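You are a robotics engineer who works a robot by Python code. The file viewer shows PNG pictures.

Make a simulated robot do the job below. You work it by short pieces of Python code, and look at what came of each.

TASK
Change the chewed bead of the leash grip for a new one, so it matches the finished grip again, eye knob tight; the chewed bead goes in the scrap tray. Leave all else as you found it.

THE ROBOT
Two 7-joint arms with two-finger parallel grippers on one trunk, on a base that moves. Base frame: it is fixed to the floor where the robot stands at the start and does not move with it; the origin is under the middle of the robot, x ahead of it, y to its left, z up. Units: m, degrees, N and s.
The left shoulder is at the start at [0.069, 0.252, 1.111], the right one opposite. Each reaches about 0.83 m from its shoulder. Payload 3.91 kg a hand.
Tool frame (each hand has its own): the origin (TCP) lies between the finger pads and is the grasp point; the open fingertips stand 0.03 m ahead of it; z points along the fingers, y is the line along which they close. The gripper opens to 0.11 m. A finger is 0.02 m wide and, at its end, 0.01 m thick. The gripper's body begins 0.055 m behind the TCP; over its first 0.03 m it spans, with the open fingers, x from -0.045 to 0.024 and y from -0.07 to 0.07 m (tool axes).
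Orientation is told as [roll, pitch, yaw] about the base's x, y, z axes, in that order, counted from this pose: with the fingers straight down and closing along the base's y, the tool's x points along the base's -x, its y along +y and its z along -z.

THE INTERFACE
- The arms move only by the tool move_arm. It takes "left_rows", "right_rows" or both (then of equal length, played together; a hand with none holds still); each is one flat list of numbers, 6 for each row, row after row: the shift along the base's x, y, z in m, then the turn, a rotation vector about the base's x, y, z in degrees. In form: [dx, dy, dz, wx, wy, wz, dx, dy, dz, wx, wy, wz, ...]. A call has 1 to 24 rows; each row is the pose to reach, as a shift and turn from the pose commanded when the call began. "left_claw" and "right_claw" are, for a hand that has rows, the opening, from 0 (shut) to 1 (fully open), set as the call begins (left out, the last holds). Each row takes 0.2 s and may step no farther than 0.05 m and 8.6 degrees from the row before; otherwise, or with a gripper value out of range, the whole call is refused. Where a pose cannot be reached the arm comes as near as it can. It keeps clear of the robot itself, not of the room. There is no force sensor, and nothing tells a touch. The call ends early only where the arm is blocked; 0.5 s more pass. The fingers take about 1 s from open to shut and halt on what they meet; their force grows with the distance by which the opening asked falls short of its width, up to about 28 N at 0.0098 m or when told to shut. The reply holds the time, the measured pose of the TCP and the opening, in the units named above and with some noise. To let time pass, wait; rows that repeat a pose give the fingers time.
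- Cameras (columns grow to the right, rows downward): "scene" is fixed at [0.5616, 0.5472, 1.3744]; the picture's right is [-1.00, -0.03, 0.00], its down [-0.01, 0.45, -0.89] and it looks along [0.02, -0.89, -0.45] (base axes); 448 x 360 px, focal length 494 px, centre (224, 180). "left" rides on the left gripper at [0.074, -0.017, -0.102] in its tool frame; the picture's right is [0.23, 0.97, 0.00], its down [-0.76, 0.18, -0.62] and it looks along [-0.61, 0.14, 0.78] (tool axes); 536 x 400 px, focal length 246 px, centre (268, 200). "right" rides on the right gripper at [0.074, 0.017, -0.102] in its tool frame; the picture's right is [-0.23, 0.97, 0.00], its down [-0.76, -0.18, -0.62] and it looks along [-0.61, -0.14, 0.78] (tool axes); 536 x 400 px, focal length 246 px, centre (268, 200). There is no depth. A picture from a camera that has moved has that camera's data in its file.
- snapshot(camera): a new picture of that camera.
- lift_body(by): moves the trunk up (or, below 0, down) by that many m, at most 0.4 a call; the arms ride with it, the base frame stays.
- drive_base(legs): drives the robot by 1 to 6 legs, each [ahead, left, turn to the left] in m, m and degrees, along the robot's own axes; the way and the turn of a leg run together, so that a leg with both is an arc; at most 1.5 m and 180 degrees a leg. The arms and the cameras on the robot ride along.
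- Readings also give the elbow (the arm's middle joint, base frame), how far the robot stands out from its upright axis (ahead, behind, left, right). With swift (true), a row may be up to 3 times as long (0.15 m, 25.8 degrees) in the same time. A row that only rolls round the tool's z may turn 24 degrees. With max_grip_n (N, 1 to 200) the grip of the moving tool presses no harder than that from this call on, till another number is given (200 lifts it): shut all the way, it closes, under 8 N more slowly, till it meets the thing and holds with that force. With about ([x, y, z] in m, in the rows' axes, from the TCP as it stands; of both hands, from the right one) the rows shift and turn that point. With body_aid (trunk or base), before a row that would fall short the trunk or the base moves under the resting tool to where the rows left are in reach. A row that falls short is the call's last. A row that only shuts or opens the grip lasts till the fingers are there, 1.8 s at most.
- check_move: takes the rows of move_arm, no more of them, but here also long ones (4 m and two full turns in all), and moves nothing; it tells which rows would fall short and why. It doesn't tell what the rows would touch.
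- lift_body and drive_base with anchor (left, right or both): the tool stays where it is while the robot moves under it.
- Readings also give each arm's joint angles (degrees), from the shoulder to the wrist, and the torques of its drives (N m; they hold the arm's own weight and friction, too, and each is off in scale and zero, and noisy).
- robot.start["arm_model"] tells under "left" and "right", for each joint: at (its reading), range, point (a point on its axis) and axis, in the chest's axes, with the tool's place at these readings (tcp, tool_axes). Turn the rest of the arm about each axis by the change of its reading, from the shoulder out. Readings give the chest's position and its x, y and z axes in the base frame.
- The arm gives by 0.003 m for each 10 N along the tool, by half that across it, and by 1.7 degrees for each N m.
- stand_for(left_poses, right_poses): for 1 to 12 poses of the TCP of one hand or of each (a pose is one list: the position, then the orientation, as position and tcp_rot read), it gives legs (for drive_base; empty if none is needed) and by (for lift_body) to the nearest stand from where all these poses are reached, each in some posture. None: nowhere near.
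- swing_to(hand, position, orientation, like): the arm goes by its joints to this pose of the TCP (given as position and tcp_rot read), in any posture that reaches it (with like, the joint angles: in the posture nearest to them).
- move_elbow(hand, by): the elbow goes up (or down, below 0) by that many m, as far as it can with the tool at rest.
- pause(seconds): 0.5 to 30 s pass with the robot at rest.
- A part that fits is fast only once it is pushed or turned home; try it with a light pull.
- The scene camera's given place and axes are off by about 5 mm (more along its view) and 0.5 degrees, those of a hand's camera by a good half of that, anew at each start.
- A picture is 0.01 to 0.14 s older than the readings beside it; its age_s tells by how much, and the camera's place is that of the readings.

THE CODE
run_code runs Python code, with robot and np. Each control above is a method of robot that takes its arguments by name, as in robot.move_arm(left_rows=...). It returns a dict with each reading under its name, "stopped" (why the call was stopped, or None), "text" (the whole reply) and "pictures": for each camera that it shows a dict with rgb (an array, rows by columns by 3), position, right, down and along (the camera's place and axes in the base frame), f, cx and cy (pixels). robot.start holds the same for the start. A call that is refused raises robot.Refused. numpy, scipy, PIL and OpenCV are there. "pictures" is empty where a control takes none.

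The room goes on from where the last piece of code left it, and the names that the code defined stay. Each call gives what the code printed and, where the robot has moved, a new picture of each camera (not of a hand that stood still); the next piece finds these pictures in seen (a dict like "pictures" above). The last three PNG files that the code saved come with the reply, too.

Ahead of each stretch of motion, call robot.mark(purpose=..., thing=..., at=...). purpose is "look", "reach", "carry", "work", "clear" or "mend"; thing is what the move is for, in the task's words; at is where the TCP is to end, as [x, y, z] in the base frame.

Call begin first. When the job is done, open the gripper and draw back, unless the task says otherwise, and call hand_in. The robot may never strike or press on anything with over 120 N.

Request:
begin()

```text
The code runs in /workdir/runs/start0.
t: 0.0
left_position: [0.3798, 0.2038, 1.182]
left_tcp_rot: [-0.1, 0.0, 0.0]
left_gripper_width: 0.1103
left_joint angles: [143.3, 44.4, -70.4, 111.7, -57.3, 115.2, -102.0]
left_joint torques: [17.6, 0.22, 2.89, -6.23, 0.06, -0.08, 0.16]
left_elbow: [0.2993, 0.4666, 1.2276]
right_position: [0.4298, -0.1689, 1.1143]
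right_tcp_rot: [-0.1, 0.0, 0.0]
right_gripper_width: 0.1099
right_joint angles: [127.6, 37.2, -65.3, 109.8, -72.1, 115.2, -101.9]
right_joint torques: [16.72, -0.45, 7.27, -1.3, -0.05, -0.07, 0.06]
right_elbow: [0.3462, -0.429, 1.1654]
trunk travel left (down, up): [-0.375, 0.139]
robot x, y, heading: [-0.0019, 0.0019, 0.0]
stands out: [0.475, 0.3, 0.537, 0.505]
chest position: [0.0505, 0.0008, 1.1208]
chest axes: [[0.8749, 0.0, -0.4843], [0.0, 1.0, 0.0], [0.4843, 0.0, 0.8749]]
at 0 s; pictures: scene, right, left
```

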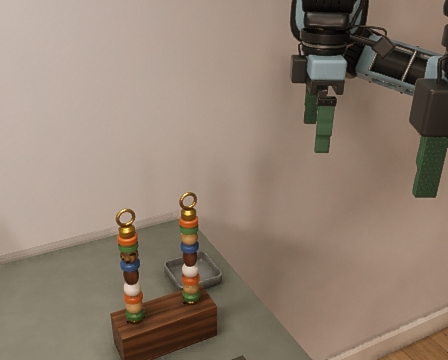

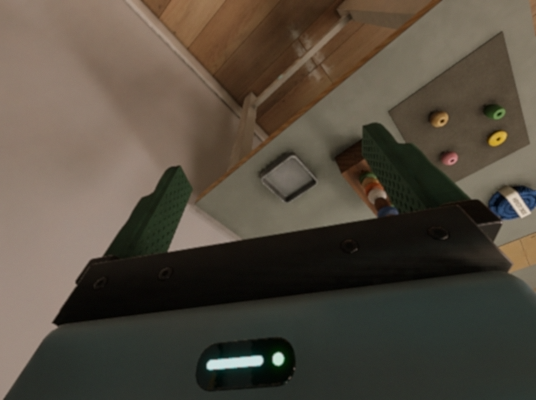

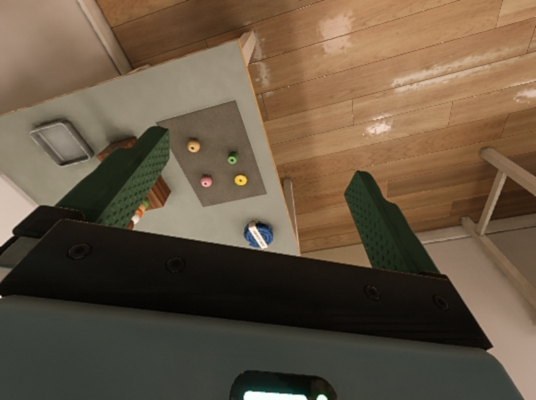

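```python
from PIL import Image
import json
S=robot.start
print(S.keys())
for k,p in S['pictures'].items():
    print(k,{a:(b if a!='rgb' else b.shape) for a,b in p.items()})
print(S['arm_model'])
def up(p,box,s,name):
    im=Image.fromarray(np.asarray(p['rgb']).astype(np.uint8)).crop(box)
    im=im.resize((int(im.width*s),int(im.height*s)),Image.BICUBIC); im.save(name)
up(S['pictures']['scene'],(90,180,250,360),6,'a.png')
up(S['pictures']['left'],(20,80,300,260),4,'b.png')
up(S['pictures']['right'],(240,20,536,240),4,'c.png')
```

```text
dict_keys(['stopped', 'text', 't', 'left_position', 'left_tcp_rot', 'left_gripper_width', 'left_joint angles', 'left_joint torques', 'left_elbow', 'right_position', 'right_tcp_rot', 'right_gripper_width', 'right_joint angles', 'right_joint torques', 'right_elbow', 'trunk travel left (down, up)', 'robot x, y, heading', 'stands out', 'chest position', 'chest axes', 'pictures', 'arm_model'])
scene {'position': array([0.5616, 0.5472, 1.3744]), 'right': array([-0.9997, -0.0252,  0.    ]), 'down': array([-0.0114,  0.4537, -0.8911]), 'along': array([ 0.0225, -0.8908, -0.4539]), 'f': 494.5, 'cx': 224.0, 'cy': 180.0, 'age_s': 0.049, 'rgb': (360, 448, 3)}
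right {'position': array([ 0.3568, -0.152 ,  1.2166]), 'right': array([0.229 , 0.9734, 0.0012]), 'down': array([ 0.7609, -0.1798,  0.6236]), 'along': array([ 0.6072, -0.1418, -0.7818]), 'f': 245.8, 'cx': 268.0, 'cy': 200.0, 'age_s': 0.03, 'rgb': (400, 536, 3)}
left {'position': array([0.3069, 0.1867, 1.2837]), 'right': array([-0.2256,  0.9743, -0.0031]), 'down': array([0.7614, 0.1782, 0.6232]), 'along': array([ 0.6077,  0.1382, -0.7821]), 'f': 245.8, 'cx': 268.0, 'cy': 200.0, 'age_s': 0.038, 'rgb': (400, 536, 3)}
{'left': {'at': [143.34, 44.37, -70.42, 111.69, -57.35, 115.16, -102.03], 'range': [[-66.0, 170.0], [-23.0, 147.0], [-147.0, 147.0], [2.0, 144.0], [-164.0, 164.0], [-115.0, 115.0], [-172.0, 172.0]], 'point': [[0.02, 0.182, 0.0], [0.02, 0.252, 0.0], [0.0626, 0.3218, 0.0573], [0.1658, 0.4645, 0.2127], [0.1749, 0.3896, 0.2825], [0.1662, 0.2049, 0.3796], [0.1928, 0.2047, 0.3315]], 'axis': [[0.0, -1.0, 0.0], [-0.8022, 0.0, 0.597], [-0.4268, -0.6992, -0.5735], [0.8957, -0.2395, -0.3746], [0.042, 0.8843, -0.4651], [0.856, 0.2082, 0.4732], [-0.4843, 0.0023, 0.8749]], 'slides': [False, False, False, False, False, False, False], 'tcp': [0.2582, 0.2044, 0.2134], 'tool_axes': [[-0.8749, 0.0001, -0.4843], [0.0012, 1.0, -0.002], [0.4843, -0.0023, -0.8749]]}, 'right': {'at': [127.56, 37.25, -65.34, 109.76, -72.07, 115.16, -101.93], 'range': [[-66.0, 170.0], [-23.0, 147.0], [-147.0, 147.0], [2.0, 144.0], [-164.0, 164.0], [-115.0, 115.0], [-172.0, 172.0]], 'point': [[0.02, -0.182, 0.0], [0.02, -0.252, 0.0], [0.083, -0.3124, 0.0484], [0.2355, -0.4317, 0.1815], [0.251, -0.3544, 0.2474], [0.2421, -0.1695, 0.3441], [0.2688, -0.1695, 0.296]], 'axis': [[0.0, -1.0, 0.0], [0.6096, 0.0, -0.7927], [0.631, -0.6053, 0.4853], [-0.7542, -0.3321, 0.5665], [-0.0424, 0.8855, 0.4627], [-0.8557, 0.2069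, -0.4743], [0.4849, 0.0001, -0.8746]], 'slides': [False, False, False, False, False, False, False], 'tcp': [0.3342, -0.1694, 0.1779], 'tool_axes': [[-0.8746, 0.0002, -0.4849], [0.0001, 1.0, 0.0002], [0.4849, 0.0001, -0.8746]]}}
at 0 s; pictures: a.png, b.png, c.png
```

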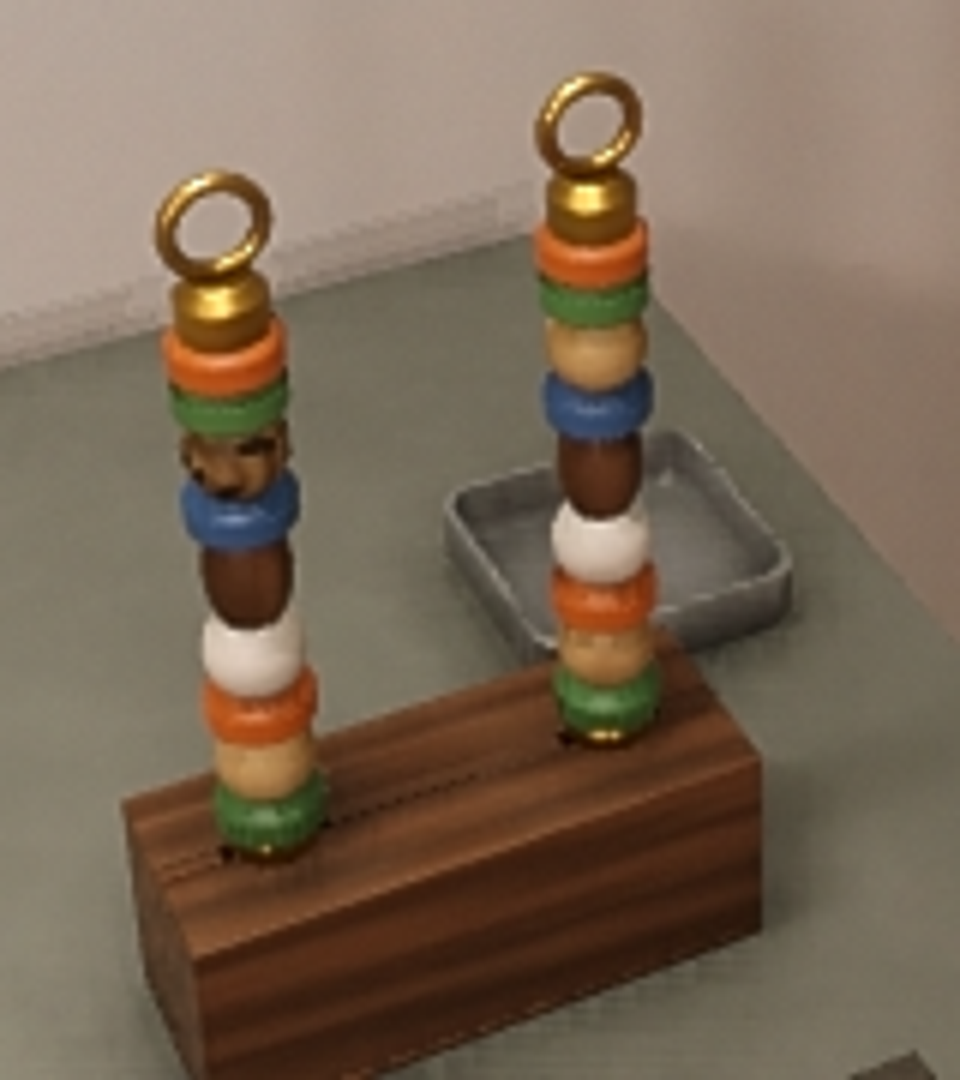

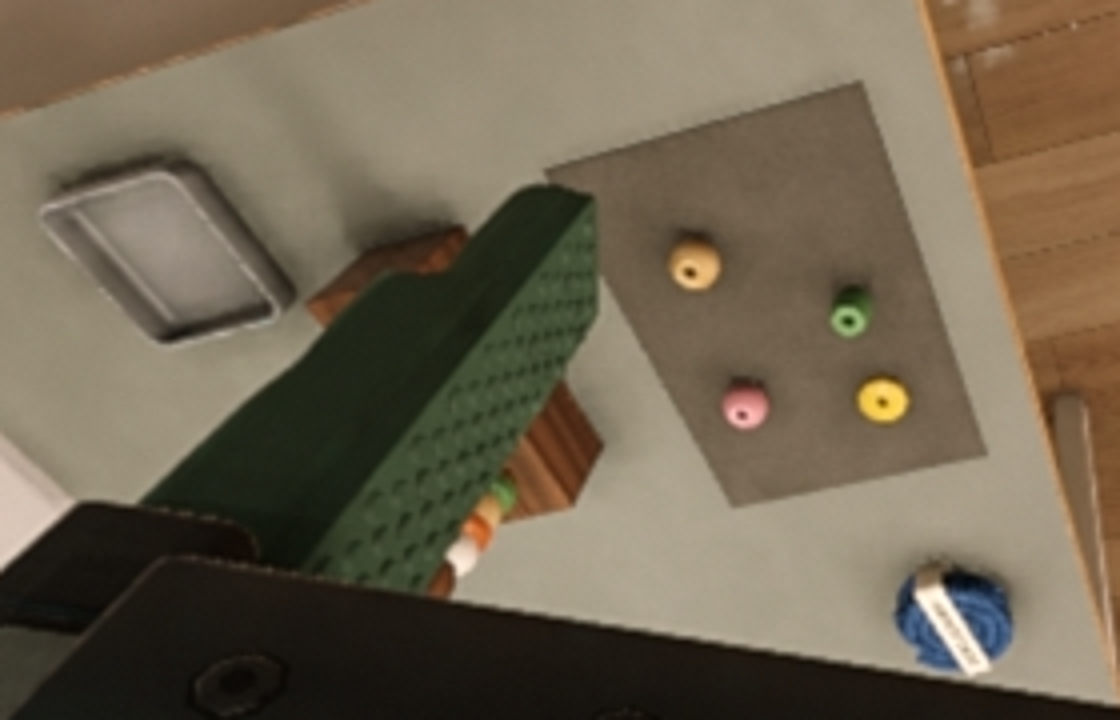

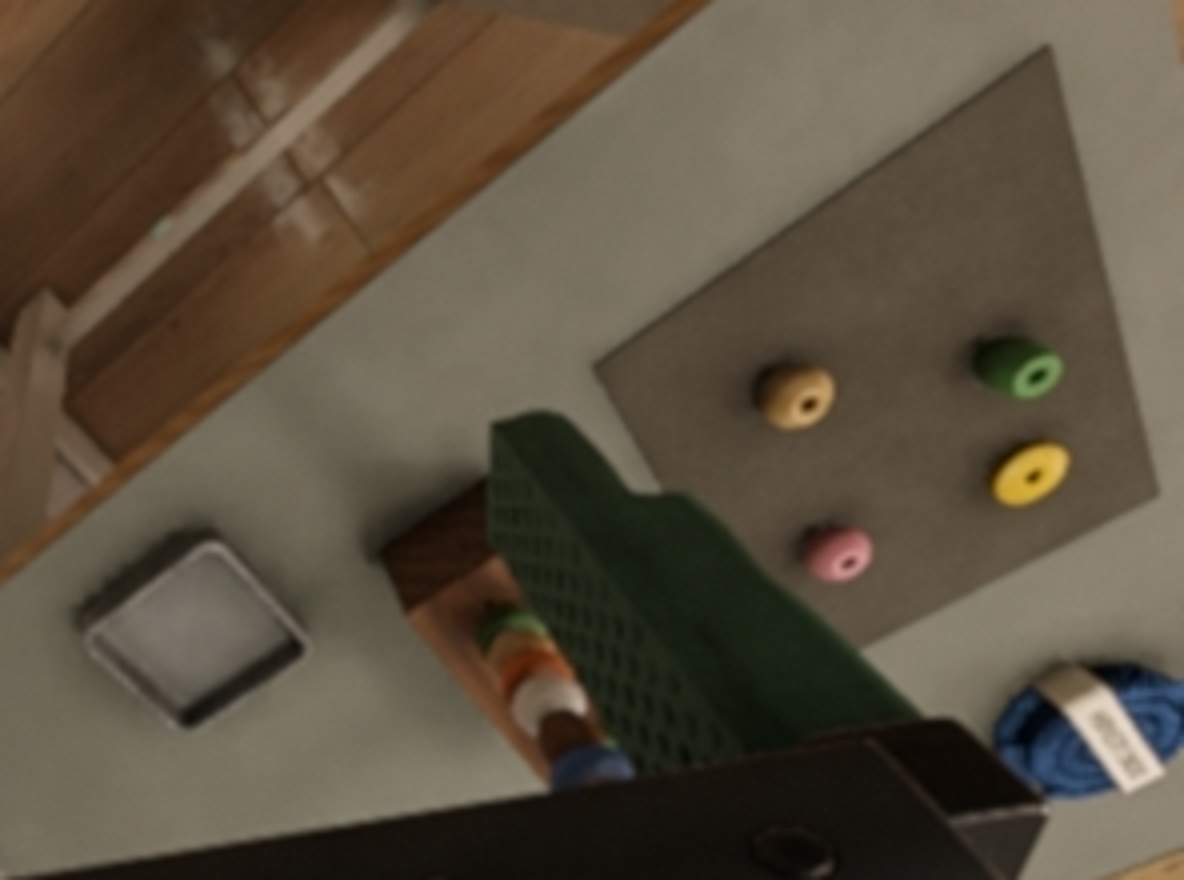

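```python
from scipy.spatial.transform import Rotation as Rot
def ray(p,u,v):
    d=p['along']+p['right']*(u-p['cx'])/p['f']+p['down']*(v-p['cy'])/p['f']
    return np.array(p['position'],float),d/np.linalg.norm(d)
def tri(*obs):
    A=np.zeros((3,3));b=np.zeros(3);R=[]
    for p,u,v in obs:
        o,d=ray(p,u,v);M=np.eye(3)-np.outer(d,d);A+=M;b+=M@o;R.append((o,M))
    x=np.linalg.solve(A,b)
    return x.round(4),[round(float(np.linalg.norm(M@(x-o))),4) for o,M in R]
def onz(p,u,v,z):
    o,d=ray(p,u,v);return (o+d*(z-o[2])/d[2]).round(4)
def proj(p,x):
    d=np.array(x)-p['position'];z=d@p['along']
    return np.array([p['cx']+p['f']*(d@p['right'])/z,p['cy']+p['f']*(d@p['down'])/z])
P=S['pictures'];L0,R0,C0=P['left'],P['right'],P['scene']
for n,a,b in [('wood',(192.5,148),(442.2,120.8)),('green',(232.2,160),(499.3,114)),('yel',(240.6,180.4),(498.3,139)),('pink',(205.6,183.4),(452.4,160.7)),('m1',(156,122.5),(388.7,112)),('m2',(235.5,100.5),(502,31.3)),('m3',(266.7,193.5),(529.5,143.3))]:
    print(n,tri((L0,*a),(R0,*b)))
print('m1 scene',tri((L0,156,122.5),(R0,388.7,112),(C0,90+915/6,180+1052/6)))
print('m4',onz(L0,203.5,206.7,0.75))
print('block corner',tri((R0,240+405/4,20+610/4),(C0,90+675/6,180+635/6)))
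print('block corner',tri((L0,20+605/4,80+445/4),(C0,90+200/6,180+1200/6)))
print('green bot fin',tri((R0,240+515/4,20+635/4),(C0,90+607/6,180+700/6)))
print('white fin',tri((R0,240+550/4,20+705/4),(C0,90+600/6,180+540/6)))
print('white chew',tri((L0,20+462/4,80+555/4),(C0,90+252/6,180+652/6)))
print('green chew',tri((L0,20+500/4,80+495/4),(C0,90+272/6,180+812/6)))
print('tray',tri((R0,240+198/4,20+632/4),(C0,90+617/6,180+540/6),(L0,20+165/4,80+255/4)))
```

```text
wood (array([0.5641, 0.0876, 0.8284]), [0.0, 0.0])
green (array([0.5709, 0.17  , 0.8324]), [0.0, 0.0])
yel (array([0.6269, 0.1953, 0.8181]), [0.0004, 0.0004])
pink (array([0.6461, 0.1197, 0.8288]), [0.0002, 0.0002])
m1 (array([0.5371, 0.0105, 0.8084]), [0.0013, 0.0013])
m2 (array([0.4598, 0.1576, 0.8045]), [0.0003, 0.0003])
m3 (array([0.6574, 0.2633, 0.8067]), [0.0009, 0.0009])
m1 scene (array([0.5419, 0.0096, 0.805 ]), [0.0042, 0.0031, 0.0061])
m4 [0.7871 0.1081 0.75  ]
block corner (array([ 0.609 , -0.0823,  0.8594]), [0.0039, 0.0039])
block corner (array([0.7256, 0.0302, 0.7781]), [0.0026, 0.0026])
green bot fin (array([ 0.6233, -0.0403,  0.8724]), [0.004, 0.004])
white fin (array([ 0.6235, -0.0423,  0.9205]), [0.0044, 0.0044])
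white chew (array([ 0.7047, -0.0027,  0.9168]), [0.0029, 0.0029])
green chew (array([ 0.7038, -0.0019,  0.8688]), [0.0025, 0.0025])
tray (array([ 0.6282, -0.1764,  0.8171]), [0.0063, 0.0092, 0.0062])
at 0 s; pictures: none, as the robot has not moved
```

```python
zt=0.805
for n,uv in [('corner',(240,39)),('edgeA',(0,115)),('edgeB',(300,255))]: print(n,onz(L0,*uv,zt))
for n,uv in [('farcorner',(194,203)),('edge',(440,0))]: print(n,onz(R0,*uv,zt))
print('scene corner',onz(C0,190,213,zt),onz(C0,311,359,zt),onz(C0,0,265,zt))
print('legs',onz(L0,258,40,0),onz(L0,252,33,0),onz(R0,250,95,0),onz(R0,345,10,0), 'wall',onz(R0,250,120,0),onz(R0,130,0,0),onz(L0,125,70,0),onz(L0,88,0,0))
def onvert(p,u,v,xy):
    o,d=ray(p,u,v);t=((np.array(xy)-o[:2])@d[:2])/(d[:2]@d[:2]);return (o+t*d).round(4)
for n,(a,b) in dict(top=(213,170),ringc=(213,226),ringb=(218,280),knob=(220,312),orange=(225,358),green=(229,400),chew=(235,455),blue=(241,508),brown=(248,575),white=(252,652),base=(272,845)).items():
    print(n,onvert(C0,90+a/6,180+b/6,(0.704,-0.002)))
print(robot.stand_for(right_poses=[[0.704,0,1.05,0,0,0],[0.704,0,1.12,0,0,0],[0.63,-0.17,0.85,0,0,0]],left_poses=[[0.704,0,1.05,0,0,0],[0.704,0,1.12,0,0,0],[0.564,0.088,0.83,0,0,0]]))
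```

```text
corner [0.3611 0.1507 0.805 ]
edgeA [ 0.5912 -0.2879  0.805 ]
edgeB [0.8642 0.4137 0.805 ]
farcorner [ 0.6478 -0.3842  0.805 ]
edge [0.4042 0.067  0.805 ]
scene corner [ 0.662  -0.4053  0.805 ] [0.4461 0.0111 0.805 ] [ 1.0056 -0.2045  0.805 ]
legs [0.438  0.1679 0.    ] [0.4188 0.1374 0.    ] [ 0.6648 -0.3102  0.    ] [0.4442 0.1389 0.    ] wall [ 0.7802 -0.3429  0.    ] [ 0.2243 -0.6632  0.    ] [ 0.6958 -0.418   0.    ] [ 0.4599 -0.5318  0.    ]
top [ 0.7028 -0.0023  1.0517]
ringc [ 0.704  -0.002   1.0378]
ringb [ 0.7042 -0.002   1.0239]
knob [ 0.7045 -0.0019  1.0157]
orange [ 0.7044 -0.0019  1.0035]
green [ 0.7045 -0.0019  0.9922]
chew [ 0.7045 -0.0019  0.9772]
blue [ 0.7044 -0.0019  0.9624]
brown [ 0.7044 -0.0019  0.9433]
white [ 0.7054 -0.0016  0.921 ]
base [ 0.7055 -0.0016  0.8614]
{'stopped': None, 'text': 'legs: [[0.3, -0.225, 0.0], [0.0, 0.0, 30.0]]\nby: 0.0', 'legs': [[0.3, -0.225, 0.0], [0.0, 0.0, 30.0]], 'by': 0.0, 'pictures': {}}
at 0 s; pictures: scene
```

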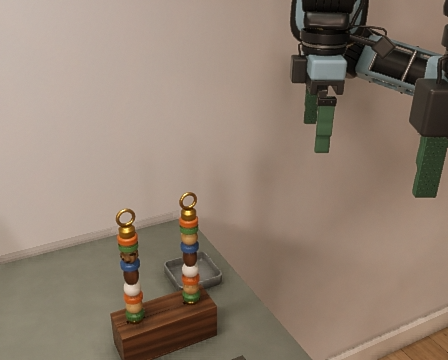

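```python
G=[0.704,-0.002]
def ps(y): return dict(knob=[[*G,1.05,0,0,y],[*G,1.10,0,0,y]],beads=[[*G,1.0,0,0,y],[*G,1.09,0,0,y],[0.628,-0.176,0.86,0,0,y],[0.564,0.088,0.84,0,0,y]])
q=ps(0)
for n,kw in [('R all',dict(right_poses=q['knob']+q['beads'])),('L all',dict(left_poses=q['knob']+q['beads'])),('R knob',dict(right_poses=q['knob'])),('L knob',dict(left_poses=q['knob'])),('Rk Lb',dict(right_poses=q['knob'],left_poses=q['beads'])),('Lk Rb',dict(left_poses=q['knob'],right_poses=q['beads']))]:
    print(n,robot.stand_for(**kw)['text'].replace('\n','; '))
print(robot.check_move(right_rows=[0.274,0.167,-0.06,0,0,0])['text'])
print(robot.check_move(left_rows=[0.324,-0.206,-0.13,0,0,0])['text'])
up(L0,(200,0,536,340),3,'a.png'); up(R0,(100,0,460,240),3,'b.png')
```

```text
R all legs: [[0.075, 0.0, 0.0], [0.0, 0.0, 30.0]]; by: 0.0
L all legs: [[0.225, -0.15, 0.0]]; by: 0.0
R knob legs: [[0.075, 0.0, 0.0], [0.0, 0.0, 30.0]]; by: 0.0
L knob legs: [[0.225, -0.15, 0.0]]; by: 0.0
Rk Lb legs: [[0.3, -0.225, 0.0], [0.0, 0.0, 30.0]]; by: 0.0
Lk Rb legs: [[0.225, -0.15, 0.0], [0.0, 0.0, 15.0]]; by: 0.0
right hand would fall short: row 1 (row 1: the arm would meet the robot's body; short by 0.06 m and 0.0 degrees; no clear posture reaches the last pose from here; it does with the base 0.2 m ahead and 0.0 to the left; with body_aid the robot looks for a place from which the rows are in reach)
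left hand would fall short: row 1 (row 1: the arm is stretched; short by 0.066 m and 0.0 degrees; no clear posture reaches the last pose from here; it does with the base 0.2 m ahead and 0.0 to the left; with body_aid the robot looks for a place from which the rows are in reach)
at 0 s; pictures: scene, a.png, b.png
```

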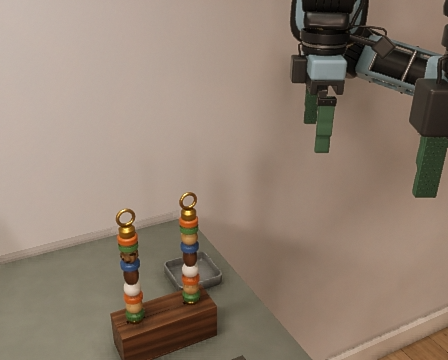

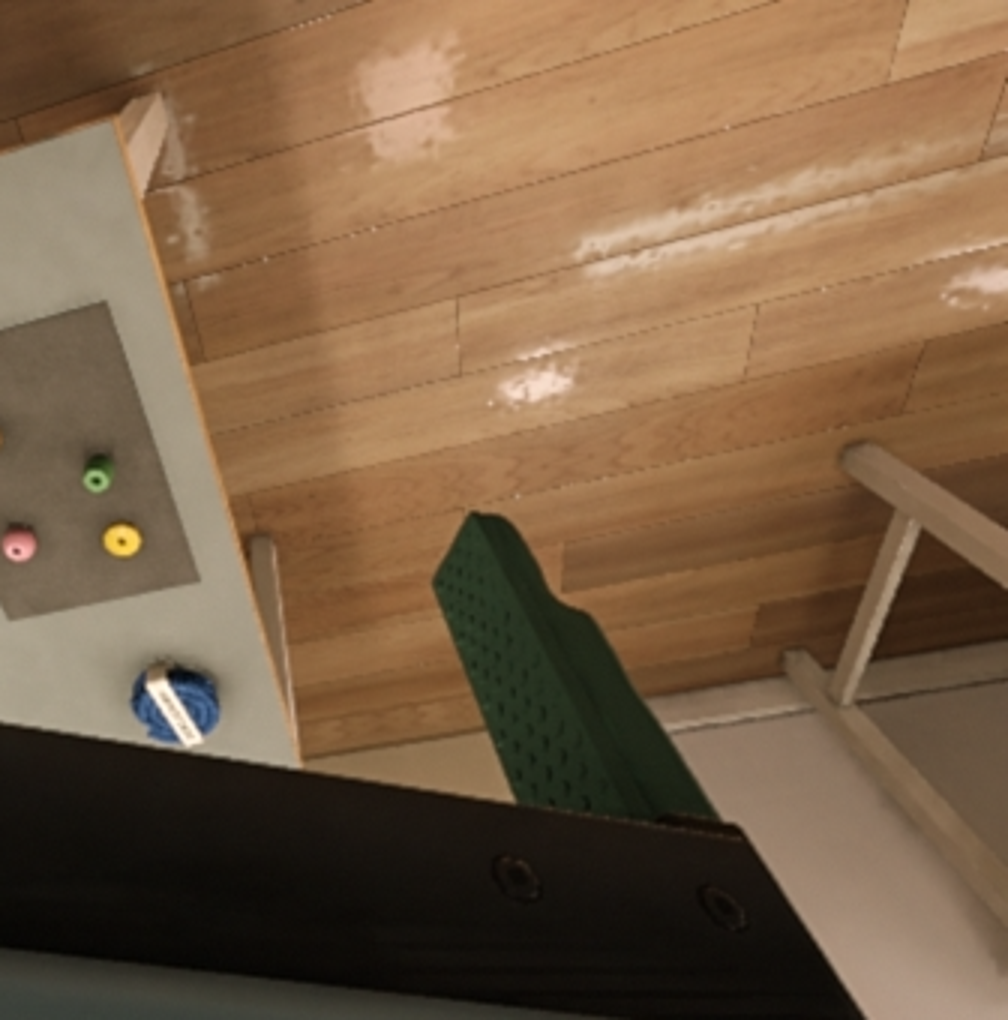

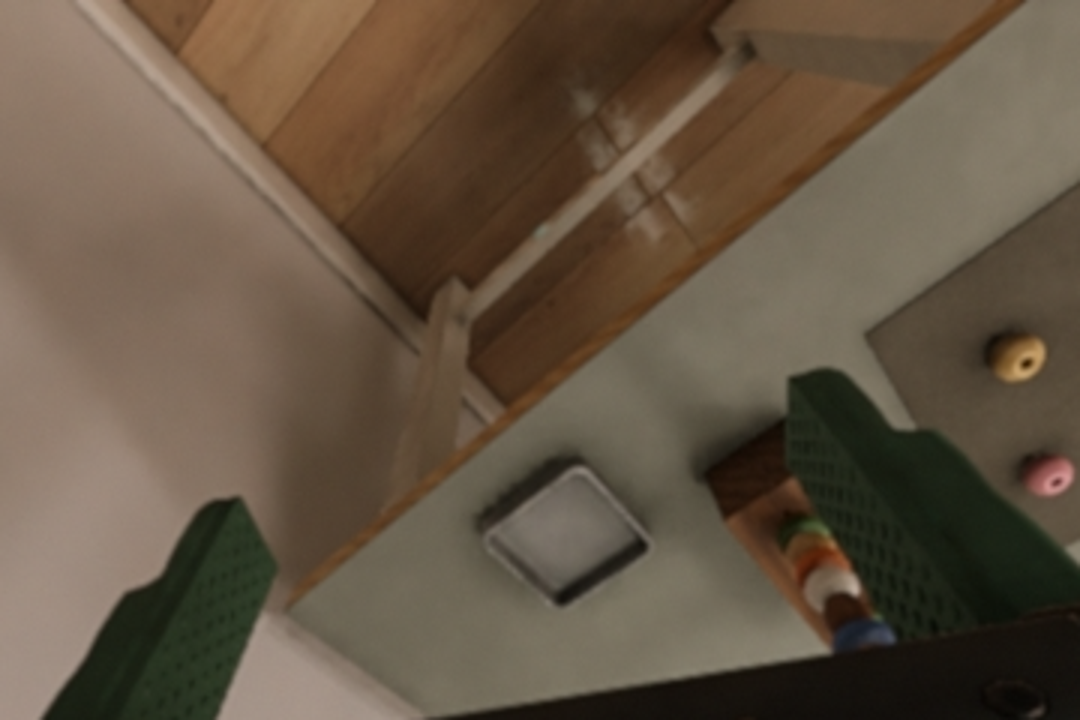

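```python
robot.mark(purpose="reach",thing="eye knob of the leash grip",at=[0.704,-0.002,1.04])
r=robot.drive_base(legs=[[0.057,0.025,28]])
print(r['text'])
```

```text
t: 1.9
left_position: [0.2913, 0.3948, 1.1822]
left_tcp_rot: [-0.1, 0.0, 27.8]
left_gripper_width: 0.1103
left_joint angles: [143.3, 44.4, -70.4, 111.7, -57.3, 115.1, -102.0]
left_joint torques: [18.15, -0.03, 2.87, -6.27, 0.07, -0.02, 0.22]
left_elbow: [0.0971, 0.5885, 1.2265]
right_position: [0.5096, 0.0879, 1.1141]
right_tcp_rot: [0.1, -0.1, 27.7]
right_gripper_width: 0.1099
right_joint angles: [127.6, 37.2, -65.3, 109.7, -72.1, 115.2, -101.9]
right_joint torques: [16.3, 0.2, 7.48, -1.16, -0.1, -0.14, -0.06]
right_elbow: [0.5544, -0.1832, 1.1668]
trunk travel left (down, up): [-0.375, 0.139]
robot x, y, heading: [0.048, 0.0378, 27.6]
stands out: [0.475, 0.3, 0.536, 0.506]
chest position: [0.0942, 0.0622, 1.12]
chest axes: [[0.7741, 0.4081, -0.484], [-0.4661, 0.8847, 0.0005], [0.4284, 0.2252, 0.875]]
at 2 s; pictures: scene, right, left
```

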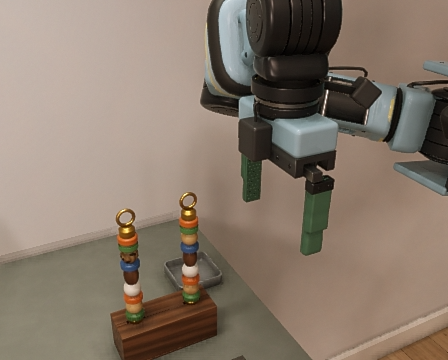

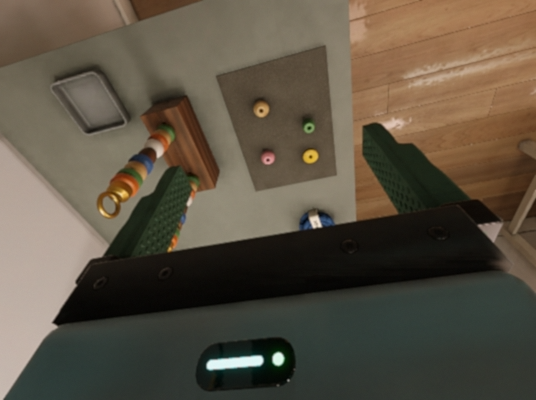

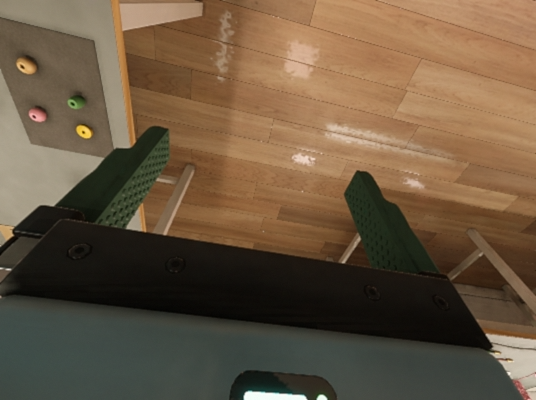

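```python
R1,L1,C1=seen['right'],seen['left'],seen['scene']
up(R1,(85,90,225,260),6,'a.png'); up(R1,(210,35,350,200),6,'b.png')
AM=S['arm_model']['right']
def Rtool(rpy): return Rot.from_euler('xyz',rpy,degrees=True).as_matrix()@np.diag([-1.,1,-1])
def fk(q,rd):
    Rm=np.eye(3);t=np.zeros(3);pts=[]
    for i in range(7):
        a=np.array(AM['axis'][i]);p=np.array(AM['point'][i])
        pts.append(Rm@p+t)
        Ri=Rot.from_rotvec(a/np.linalg.norm(a)*np.radians(q[i]-AM['at'][i])).as_matrix()
        t=Rm@(p-Ri@p)+t;Rm=Rm@Ri
    C=np.array(rd['chest axes']).T;c=np.array(rd['chest position'])
    return C@(Rm@np.array(AM['tcp'])+t)+c, C@Rm@np.array(AM['tool_axes']).T,[C@p+c for p in pts]
print(fk(r['right_joint angles'],r)[:2],Rtool(r['right_tcp_rot']))
from scipy.optimize import least_squares
lo,hi=np.array(AM['range']).T
def ik(pos,rpy,q0,rd,j7free=True):
    Rt=Rtool(rpy);q0=np.array(q0,float)
    def f(q):
        p,Rm,_=fk(q,rd)
        return np.r_[(p-pos)*1000,Rot.from_matrix(Rm@Rt.T).as_rotvec()*300,(q-q0)[:6]*0.01]
    l,h=lo.copy(),hi.copy();l[6],h[6]=-500,500
    s=least_squares(f,np.clip(q0,l+.01,h-.01),bounds=(l,h))
    return s.x.round(1),round(float(np.linalg.norm(s.fun[:6])),2),fk(s.x,rd)[2][3].round(3)
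def uv(p):
    d=np.array(p[:2])-[0.361,0.151];return np.array([d@[0.883,0.469],d@[-0.469,0.883]]).round(3)
for n,p in [('knob',[.704,0,1.045]),('above',[.704,0,1.10]),('bead',[.564,.088,.84]),('tray',[.628,-.17,.86]),('mat',[.52,.12,.84])]:
    q,e,el=ik(np.array(p),[0,0,28],r['right_joint angles'],r);print(n,q,e,el,uv(el))
```

```text
(array([0.50818469, 0.08899367, 1.11434084]), array([[-8.85178044e-01, -4.65315447e-01,  1.58191518e-03],
       [-4.65323861e-01,  8.85112803e-01,  1.56203069e-03],
       [-2.07188207e-03,  6.70158025e-04, -9.99964858e-01]])) [[-8.85392277e-01 -4.64844035e-01  7.33998248e-04]
 [-4.64841338e-01  8.85390861e-01  2.35660338e-03]
 [-1.74532837e-03  1.74532571e-03 -9.99996954e-01]]
knob [ 122.3   48.8  -73.2   84.   -89.8  109.4 -144.7] 0.0 [ 0.547 -0.245  1.133] [-0.021 -0.437]
above [ 128.1   46.1  -72.4   79.1  -88.   115.  -145.8] 0.0 [ 0.548 -0.232  1.159] [-0.015 -0.426]
bead [ 101.8   43.7  -82.3  108.8 -103.1   90.  -115.9] 0.0 [ 0.546 -0.22   1.037] [-0.011 -0.414]
tray [ 103.9   83.1  -84.4  112.5  -95.3   82.1 -150.5] 0.0 [ 0.439 -0.41   1.095] [-0.194 -0.532]
mat [ 101.9   38.   -83.6  112.  -104.    91.1 -107. ] 0.0 [ 0.55  -0.187  1.031] [ 0.008 -0.387]
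at 2 s; pictures: a.png, b.png
```

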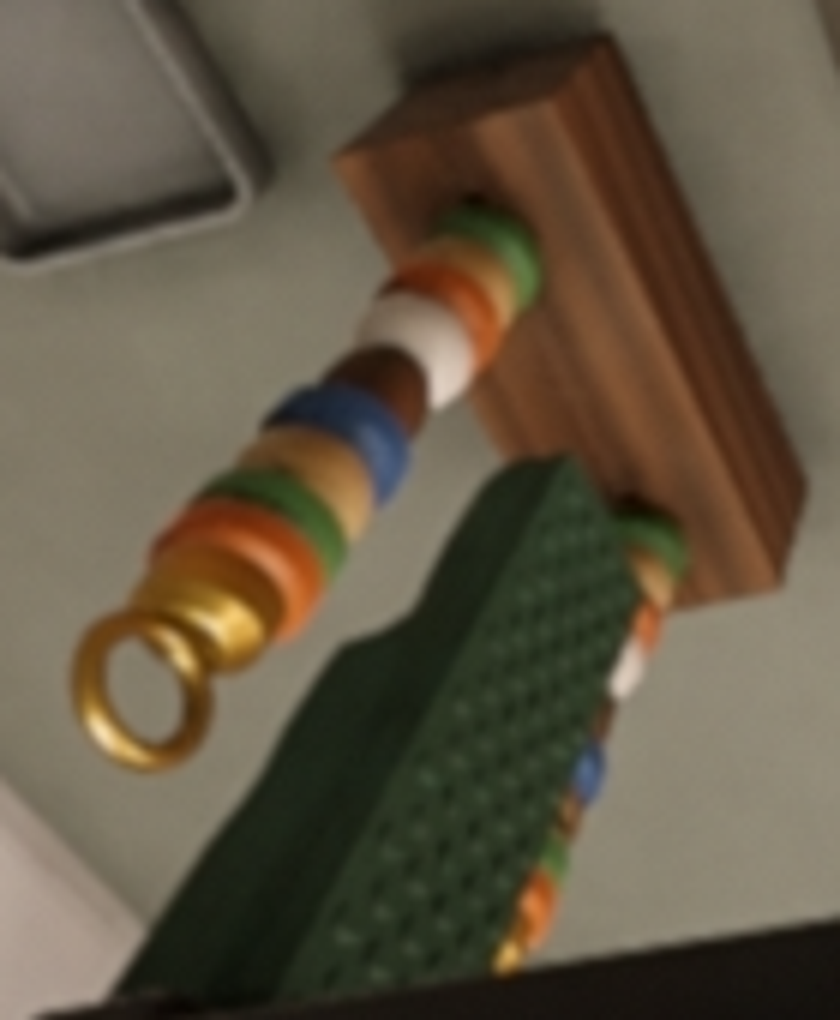

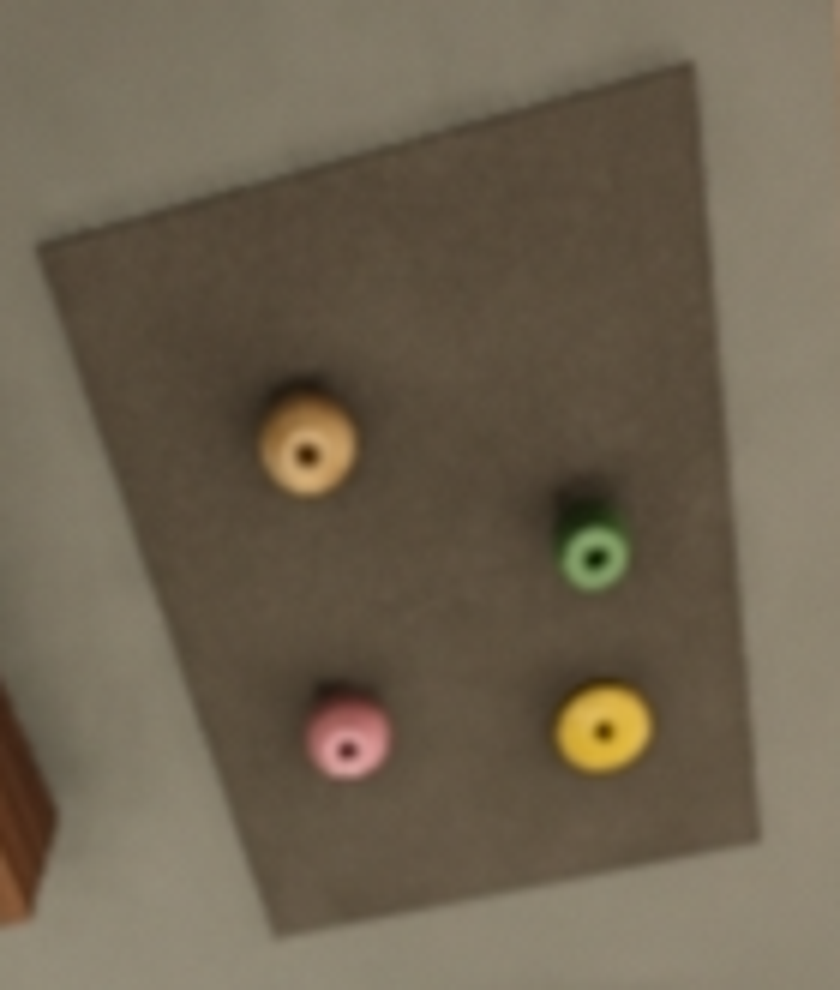

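```python
from PIL import ImageDraw
def tool2base(rd,x,h='right'): return np.array(rd[h+'_position'])+Rtool(rd[h+'_tcp_rot'])@np.array(x)
def show(p,box,s,name,pts=(),lines=(),gain=1.0,ret=False):
    a=np.clip(np.asarray(p['rgb']).astype(float)*gain,0,255).astype(np.uint8)
    im=Image.fromarray(a).crop(box); im=im.resize((int(im.width*s),int(im.height*s)),Image.BICUBIC)
    d=ImageDraw.Draw(im)
    T=lambda q:((q[0]-box[0])*s,(q[1]-box[1])*s)
    for q in pts:
        x,y=T(q);d.line([x-5,y,x+5,y],fill=(255,0,255));d.line([x,y-5,x,y+5],fill=(255,0,255))
    for l in lines: d.line([T(q) for q in l],fill=(0,255,255))
    if ret: return im
    im.save(name)
def tips(rd):
    w=rd['right_gripper_width']/2
    return [tool2base(rd,[sx*0.01,sy*(w+t),0.03]) for sy in(-1,1) for sx in(-1,1) for t in(0,0.01)]
r1=r
show(R1,(140,140,220,220),10,'a.png',[proj(R1,x) for x in tips(r)],gain=2)
show(R1,(340,100,420,180),10,'b.png',[proj(R1,x) for x in tips(r)],gain=2)
show(C1,(230,160,340,270),8,'c.png',[proj(C1,x) for x in tips(r)],gain=1.5)
print([proj(R1,x).round(1) for x in tips(r)])
```

```text
[array([190.7, 190.2]), array([177. , 192.8]), array([177.3, 164.9]), array([162.6, 168. ]), array([358.6, 157.3]), array([375.7, 153.9]), array([358.5, 126.2]), array([377.1, 122.3])]
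at 2 s; pictures: a.png, b.png, c.png
```

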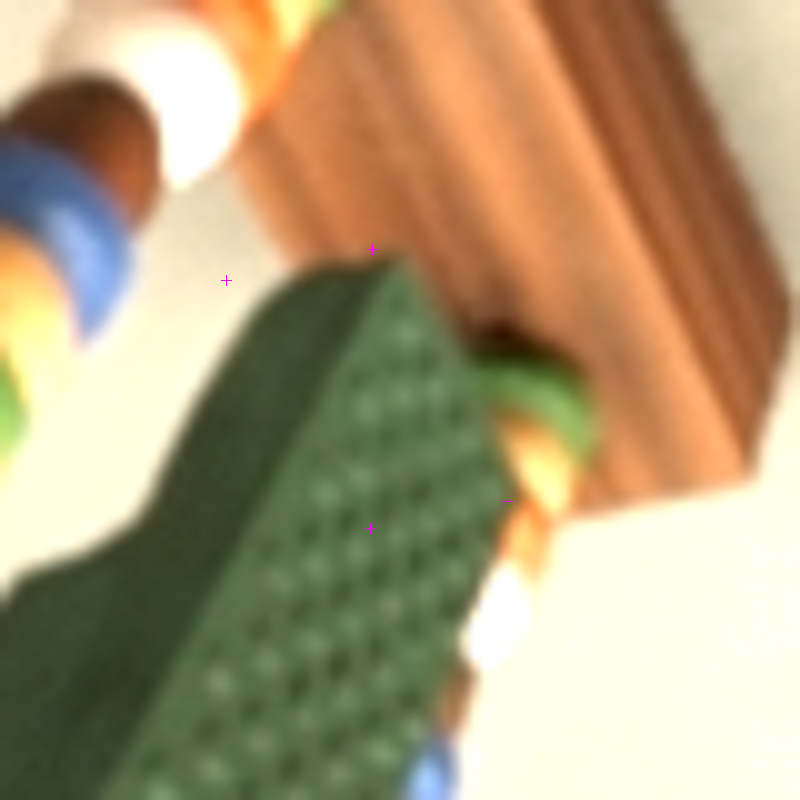

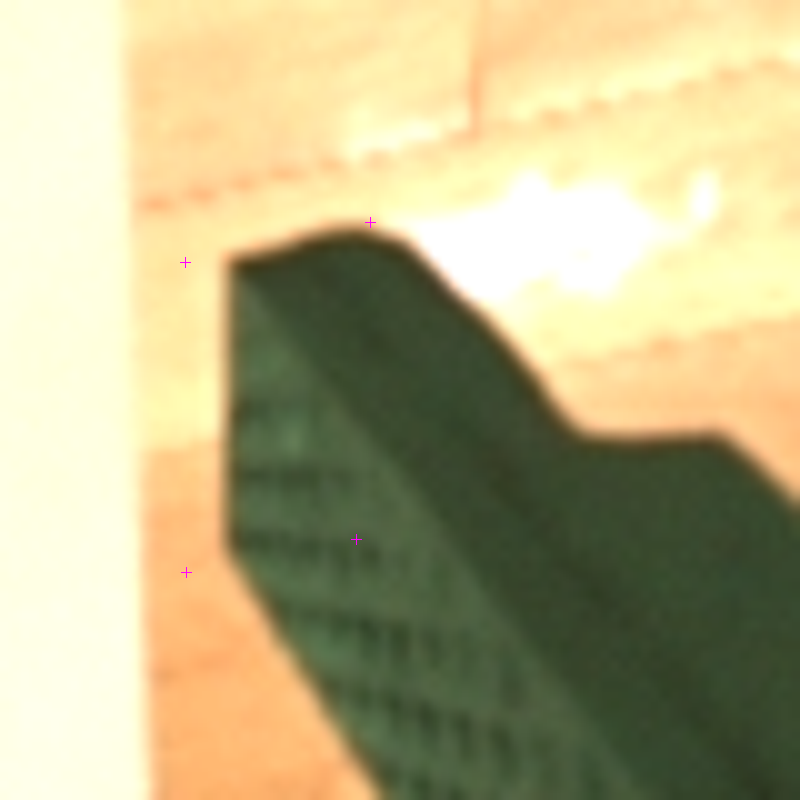

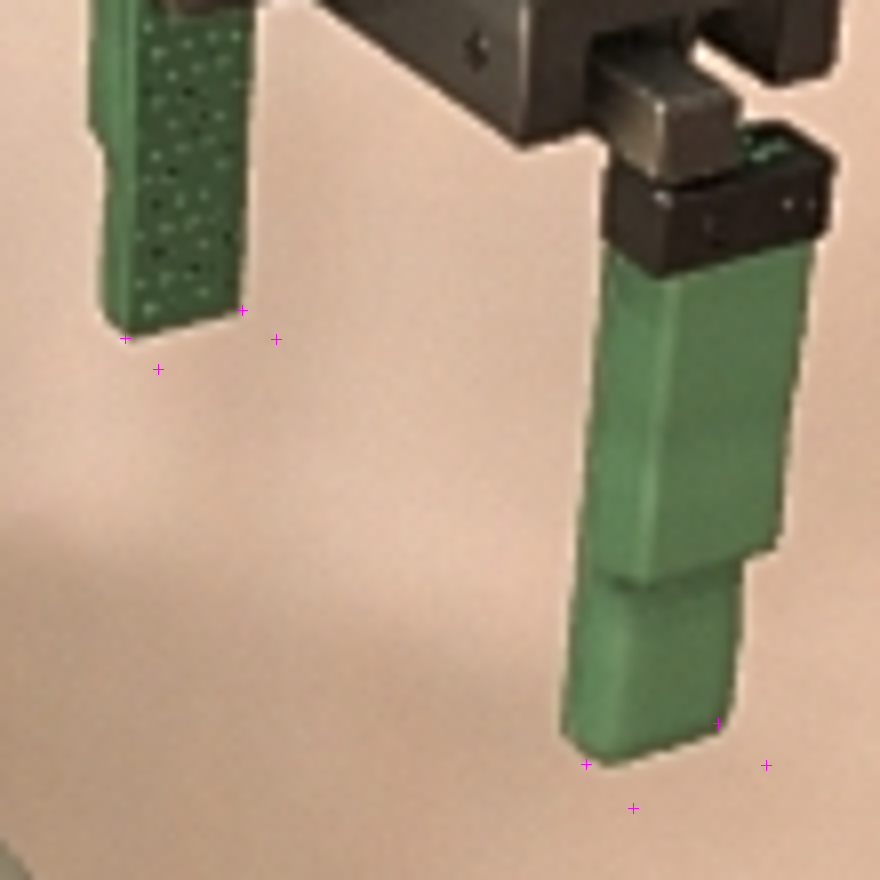

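```python
CAL={k:np.zeros(6) for k in('scene','right','left')}
def cor(p,cam,c=None):
    c=CAL[cam] if c is None else c
    M=np.array([p['right'],p['down'],p['along']]).T
    M2=M@Rot.from_rotvec(c[3:]).as_matrix()
    q=dict(p);q['position']=np.array(p['position'])+M@c[:3];q['right'],q['down'],q['along']=M2.T
    return q
OBS=[]   # cam, picture, point name, (u,v), sigma
TOBS=[]  # cam, picture, reading, (sx,sy), (u,v), sigma : inner fingertip corners
def ob(cam,p,name,u,v,s=0.6): OBS.append((cam,p,name,np.array([u,v]),s))
for n,a,b in [('wood',(192.5,148),(442.2,120.8)),('green',(232.2,160),(499.3,114)),('yel',(240.6,180.4),(498.3,139)),('pink',(205.6,183.4),(452.4,160.7)),('m1',(156,122.5),(388.7,112)),('m2',(235.5,100.5),(502,31.3)),('m3',(266.7,193.5),(529.5,143.3))]:
    ob('left',L0,n,*a);ob('right',R0,n,*b)
for n,(a,b) in dict(wood=(307,455),green=(596,558),yel=(604,731),pink=(347,750),m1=(37,246),m2=(694,62),m3=(761,840)).items(): ob('right',R1,n,210+a/6,35+b/6)
ob('scene',C0,'m1',90+915/6,180+1052/6,1)
ob('scene',C0,'ringF',90+589/6,180+124/6,.4);ob('right',R1,'ringF',85+143/6,90+690/6,.6)
ob('scene',C0,'b1',90+762/6,180+755/6);ob('right',R1,'b1',85+555/6,90+100/6,1)
ob('scene',C0,'b2',90+762/6,180+932/6);ob('right',R1,'b2',85+610/6,90+35/6,1)
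ob('scene',C0,'b3',90+197/6,180+960/6);ob('right',R1,'b3',85+782/6,90+588/6,1)
ob('scene',C0,'b4',90+675/6,180+632/6,1);ob('right',R1,'b4',85+332/6,90+158/6,.8);ob('right',R0,'b4',240+405/4,20+610/4,1)
for sxy,q in [((1,-1),(180.3,165.3)),((-1,-1),(191.3,189.0)),((1,1),(362.8,126.0)),((-1,1),(362.7,154.5))]: TOBS.append(('right',R1,r1,sxy,np.array(q),.6))
for sxy,q in [((-1,-1),(246.6,202.5)),((1,-1),(260.1,199.1)),((-1,1),(300.1,252.1))]: TOBS.append(('scene',C1,r1,sxy,np.array(q),.6))
PT={}
def ba(verbose=True):
    global FW
    names=sorted({o[2] for o in OBS});cams=list(CAL)
    for n in names:
        if n not in PT: PT[n]=tri(*[(cor(o[1],o[0]),*o[3]) for o in OBS if o[2]==n])[0]
    x0=np.r_[np.concatenate([CAL[k] for k in cams]),0.0095,np.concatenate([PT[n] for n in names])]
    def f(x,lab=None):
        c={k:x[6*i:6*i+6] for i,k in enumerate(cams)};fw=x[18];pt={n:x[19+3*i:22+3*i] for i,n in enumerate(names)}
        e=[c['scene']/np.r_[.005,.005,.008,[.009]*3],c['right']/np.r_[[.003]*3,[.005]*3],c['left']/np.r_[[.003]*3,[.005]*3],[(fw-.0097)/.0005]]
        for cam,p,n,q,s in OBS:
            d=proj(cor(p,cam,c[cam]),pt[n])-q;e.append(d/s)
            if lab is not None: lab.append((cam,n,d.round(1)))
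        for cam,p,rd,(sx,sy),q,s in TOBS:
            d=proj(cor(p,cam,c[cam]),tool2base(rd,[sx*fw,sy*rd['right_gripper_width']/2,0.03]))-q;e.append(d/s)
            if lab is not None: lab.append((cam,(sx,sy),d.round(1)))
        return np.concatenate(e)
    s=least_squares(f,x0,x_scale=0.001,loss='soft_l1');x=s.x
    for i,k in enumerate(cams): CAL[k]=x[6*i:6*i+6]
    FW=x[18]
    for i,n in enumerate(names): PT[n]=x[19+3*i:22+3*i]
    lab=[];f(x,lab)
    if verbose:
        for k in cams: print(k,(CAL[k][:3]*1000).round(1),np.degrees(CAL[k][3:]).round(2))
        print('fw',FW);print({n:PT[n].round(4).tolist() for n in names})
        print([l for l in lab if np.abs(l[2]).max()>1.0])
ba()
Cc,Rc=cor(C0,'scene'),cor(R1,'right')
print('green chew',tri((cor(L0,'left'),20+500/4,80+495/4),(Cc,90+272/6,180+812/6),(Rc,85+645/6,90+545/6)))
# average several scene pictures for a cleaner look at both rings
def avg(cam,n=6):
    ps=[robot.snapshot(camera=cam) for i in range(n)]
    q=dict(ps[-1]['pictures'][cam]);q['rgb']=np.mean([p['pictures'][cam]['rgb'] for p in ps],0)
    for k in('position','right','down','along'): q[k]=np.mean([p['pictures'][cam][k] for p in ps],0)
    return q
C1a=avg('scene')
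show(C1a,(105,185,210,280),10,'a.png')
```

```text
scene [ 1.7 -2.9 -0.8] [-0.7   0.25  0.02]
right [-1.8  0.9  1.4] [ 0.19 -0.06  0.14]
left [2.2 0.5 1.2] [ 0.   0.3 -0.2]
fw 0.009140991596764578
{'b1': [0.5814, -0.0284, 0.8597], 'b2': [0.5824, -0.03, 0.7982], 'b3': [0.7112, 0.0412, 0.8577], 'b4': [0.6087, -0.0821, 0.8545], 'green': [0.5761, 0.1747, 0.8236], 'm1': [0.542, 0.0121, 0.7994], 'm2': [0.4623, 0.1614, 0.7968], 'm3': [0.6647, 0.2705, 0.7962], 'pink': [0.6537, 0.1238, 0.8187], 'ringF': [0.621, -0.0415, 1.0359], 'wood': [0.5697, 0.091, 0.819], 'yel': [0.6334, 0.2008, 0.8083]}
[('right', 'b4', array([-0. , -1.2])), ('right', (-1, -1), array([ 1.1, -0.3]))]
green chew (array([0.6996, 0.0043, 0.8686]), [0.0026, 0.0003, 0.0024])
at 2 s; pictures: a.png
```

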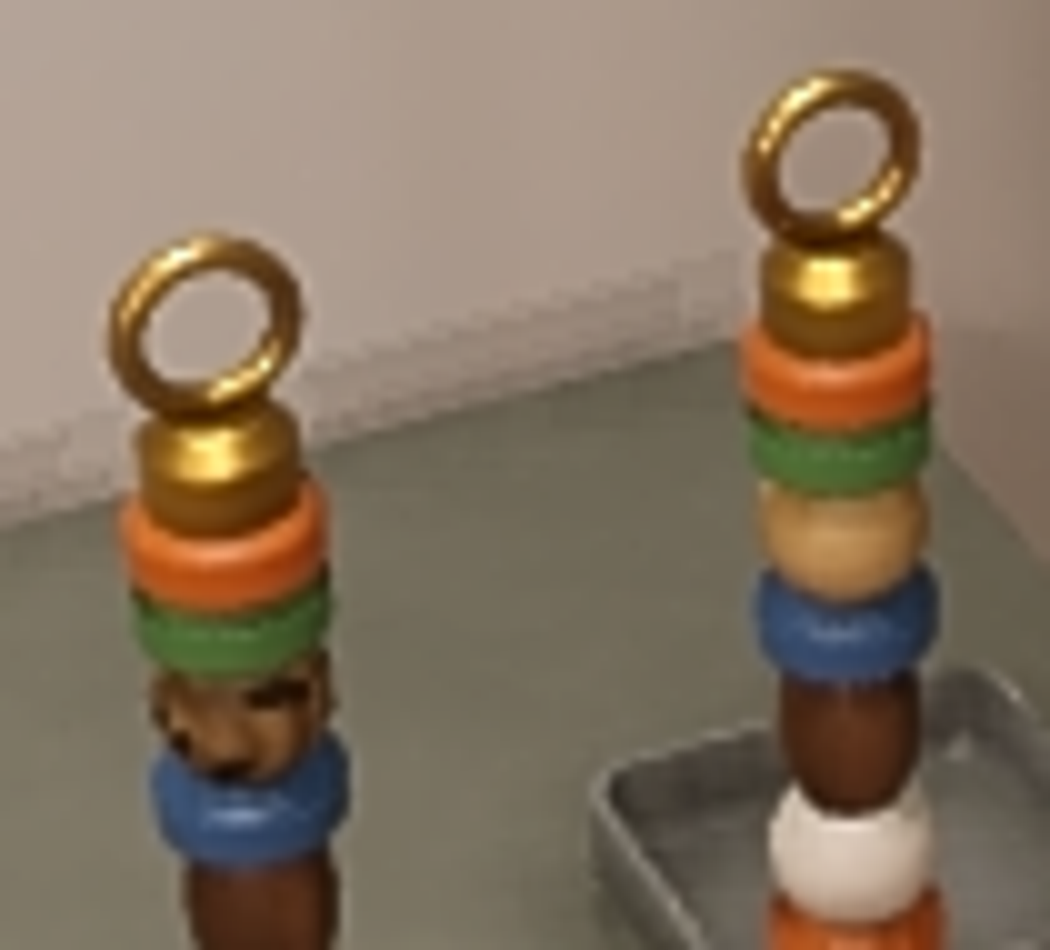

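```python
Cc=cor(C1a,'scene')
g=onz(Cc,105+20.6,185+32.7,1.036);print(g)
def ringpts(c,yaw,R,n=90):
    t=np.linspace(0,2*np.pi,n);a=np.radians(yaw)
    return np.array(c)+R*(np.cos(t)[:,None]*[np.cos(a),np.sin(a),0]+np.sin(t)[:,None]*[0,0,1])
def circ(c,R,n=60):
    t=np.linspace(0,2*np.pi,n);return np.array(c)+R*np.c_[np.cos(t),np.sin(t),0*t]
def pl(p,X): return [proj(p,x) for x in X]
cl=np.array([(215,247),(288,312),(195,405),(123,335),(150,277),(262,375),(265,262),(140,385)])/10+[105,185]
def f(x):
    Q=np.array(pl(Cc,ringpts(g,x[0],x[1]/1000,720)));return [np.linalg.norm(Q-q,axis=1).min() for q in cl]
s=least_squares(f,[25,11],diff_step=0.02);print(s.x,s.fun.round(2))
ls=[pl(Cc,ringpts(g,s.x[0],s.x[1]/1000))]
for z,R in [(1.0195,.0107),(1.009,.0107),(1.0075,.0135),(0.999,.0135),(0.9965,.0135),(0.988,.0135),(0.9765,.0125)]: ls.append(pl(Cc,circ([g[0],g[1],z],R)))
show(C1a,(105,200,155,280),12,'a.png',lines=ls)
cur=np.array(r['right_position'])
tgt=np.array([g[0],g[1],1.10])
print(robot.check_move(right_rows=[*((tgt-cur)/2),0,0,-90,*(tgt-cur),0,0,-179.9])['text'])
```

```text
[0.6984 0.0045 1.036 ]
[30.86620284 11.34760922] [0.24 0.1  0.05 0.18 0.19 0.19 0.03 0.2 ]
every row is in reach
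at 2 s; pictures: scene, a.png
```

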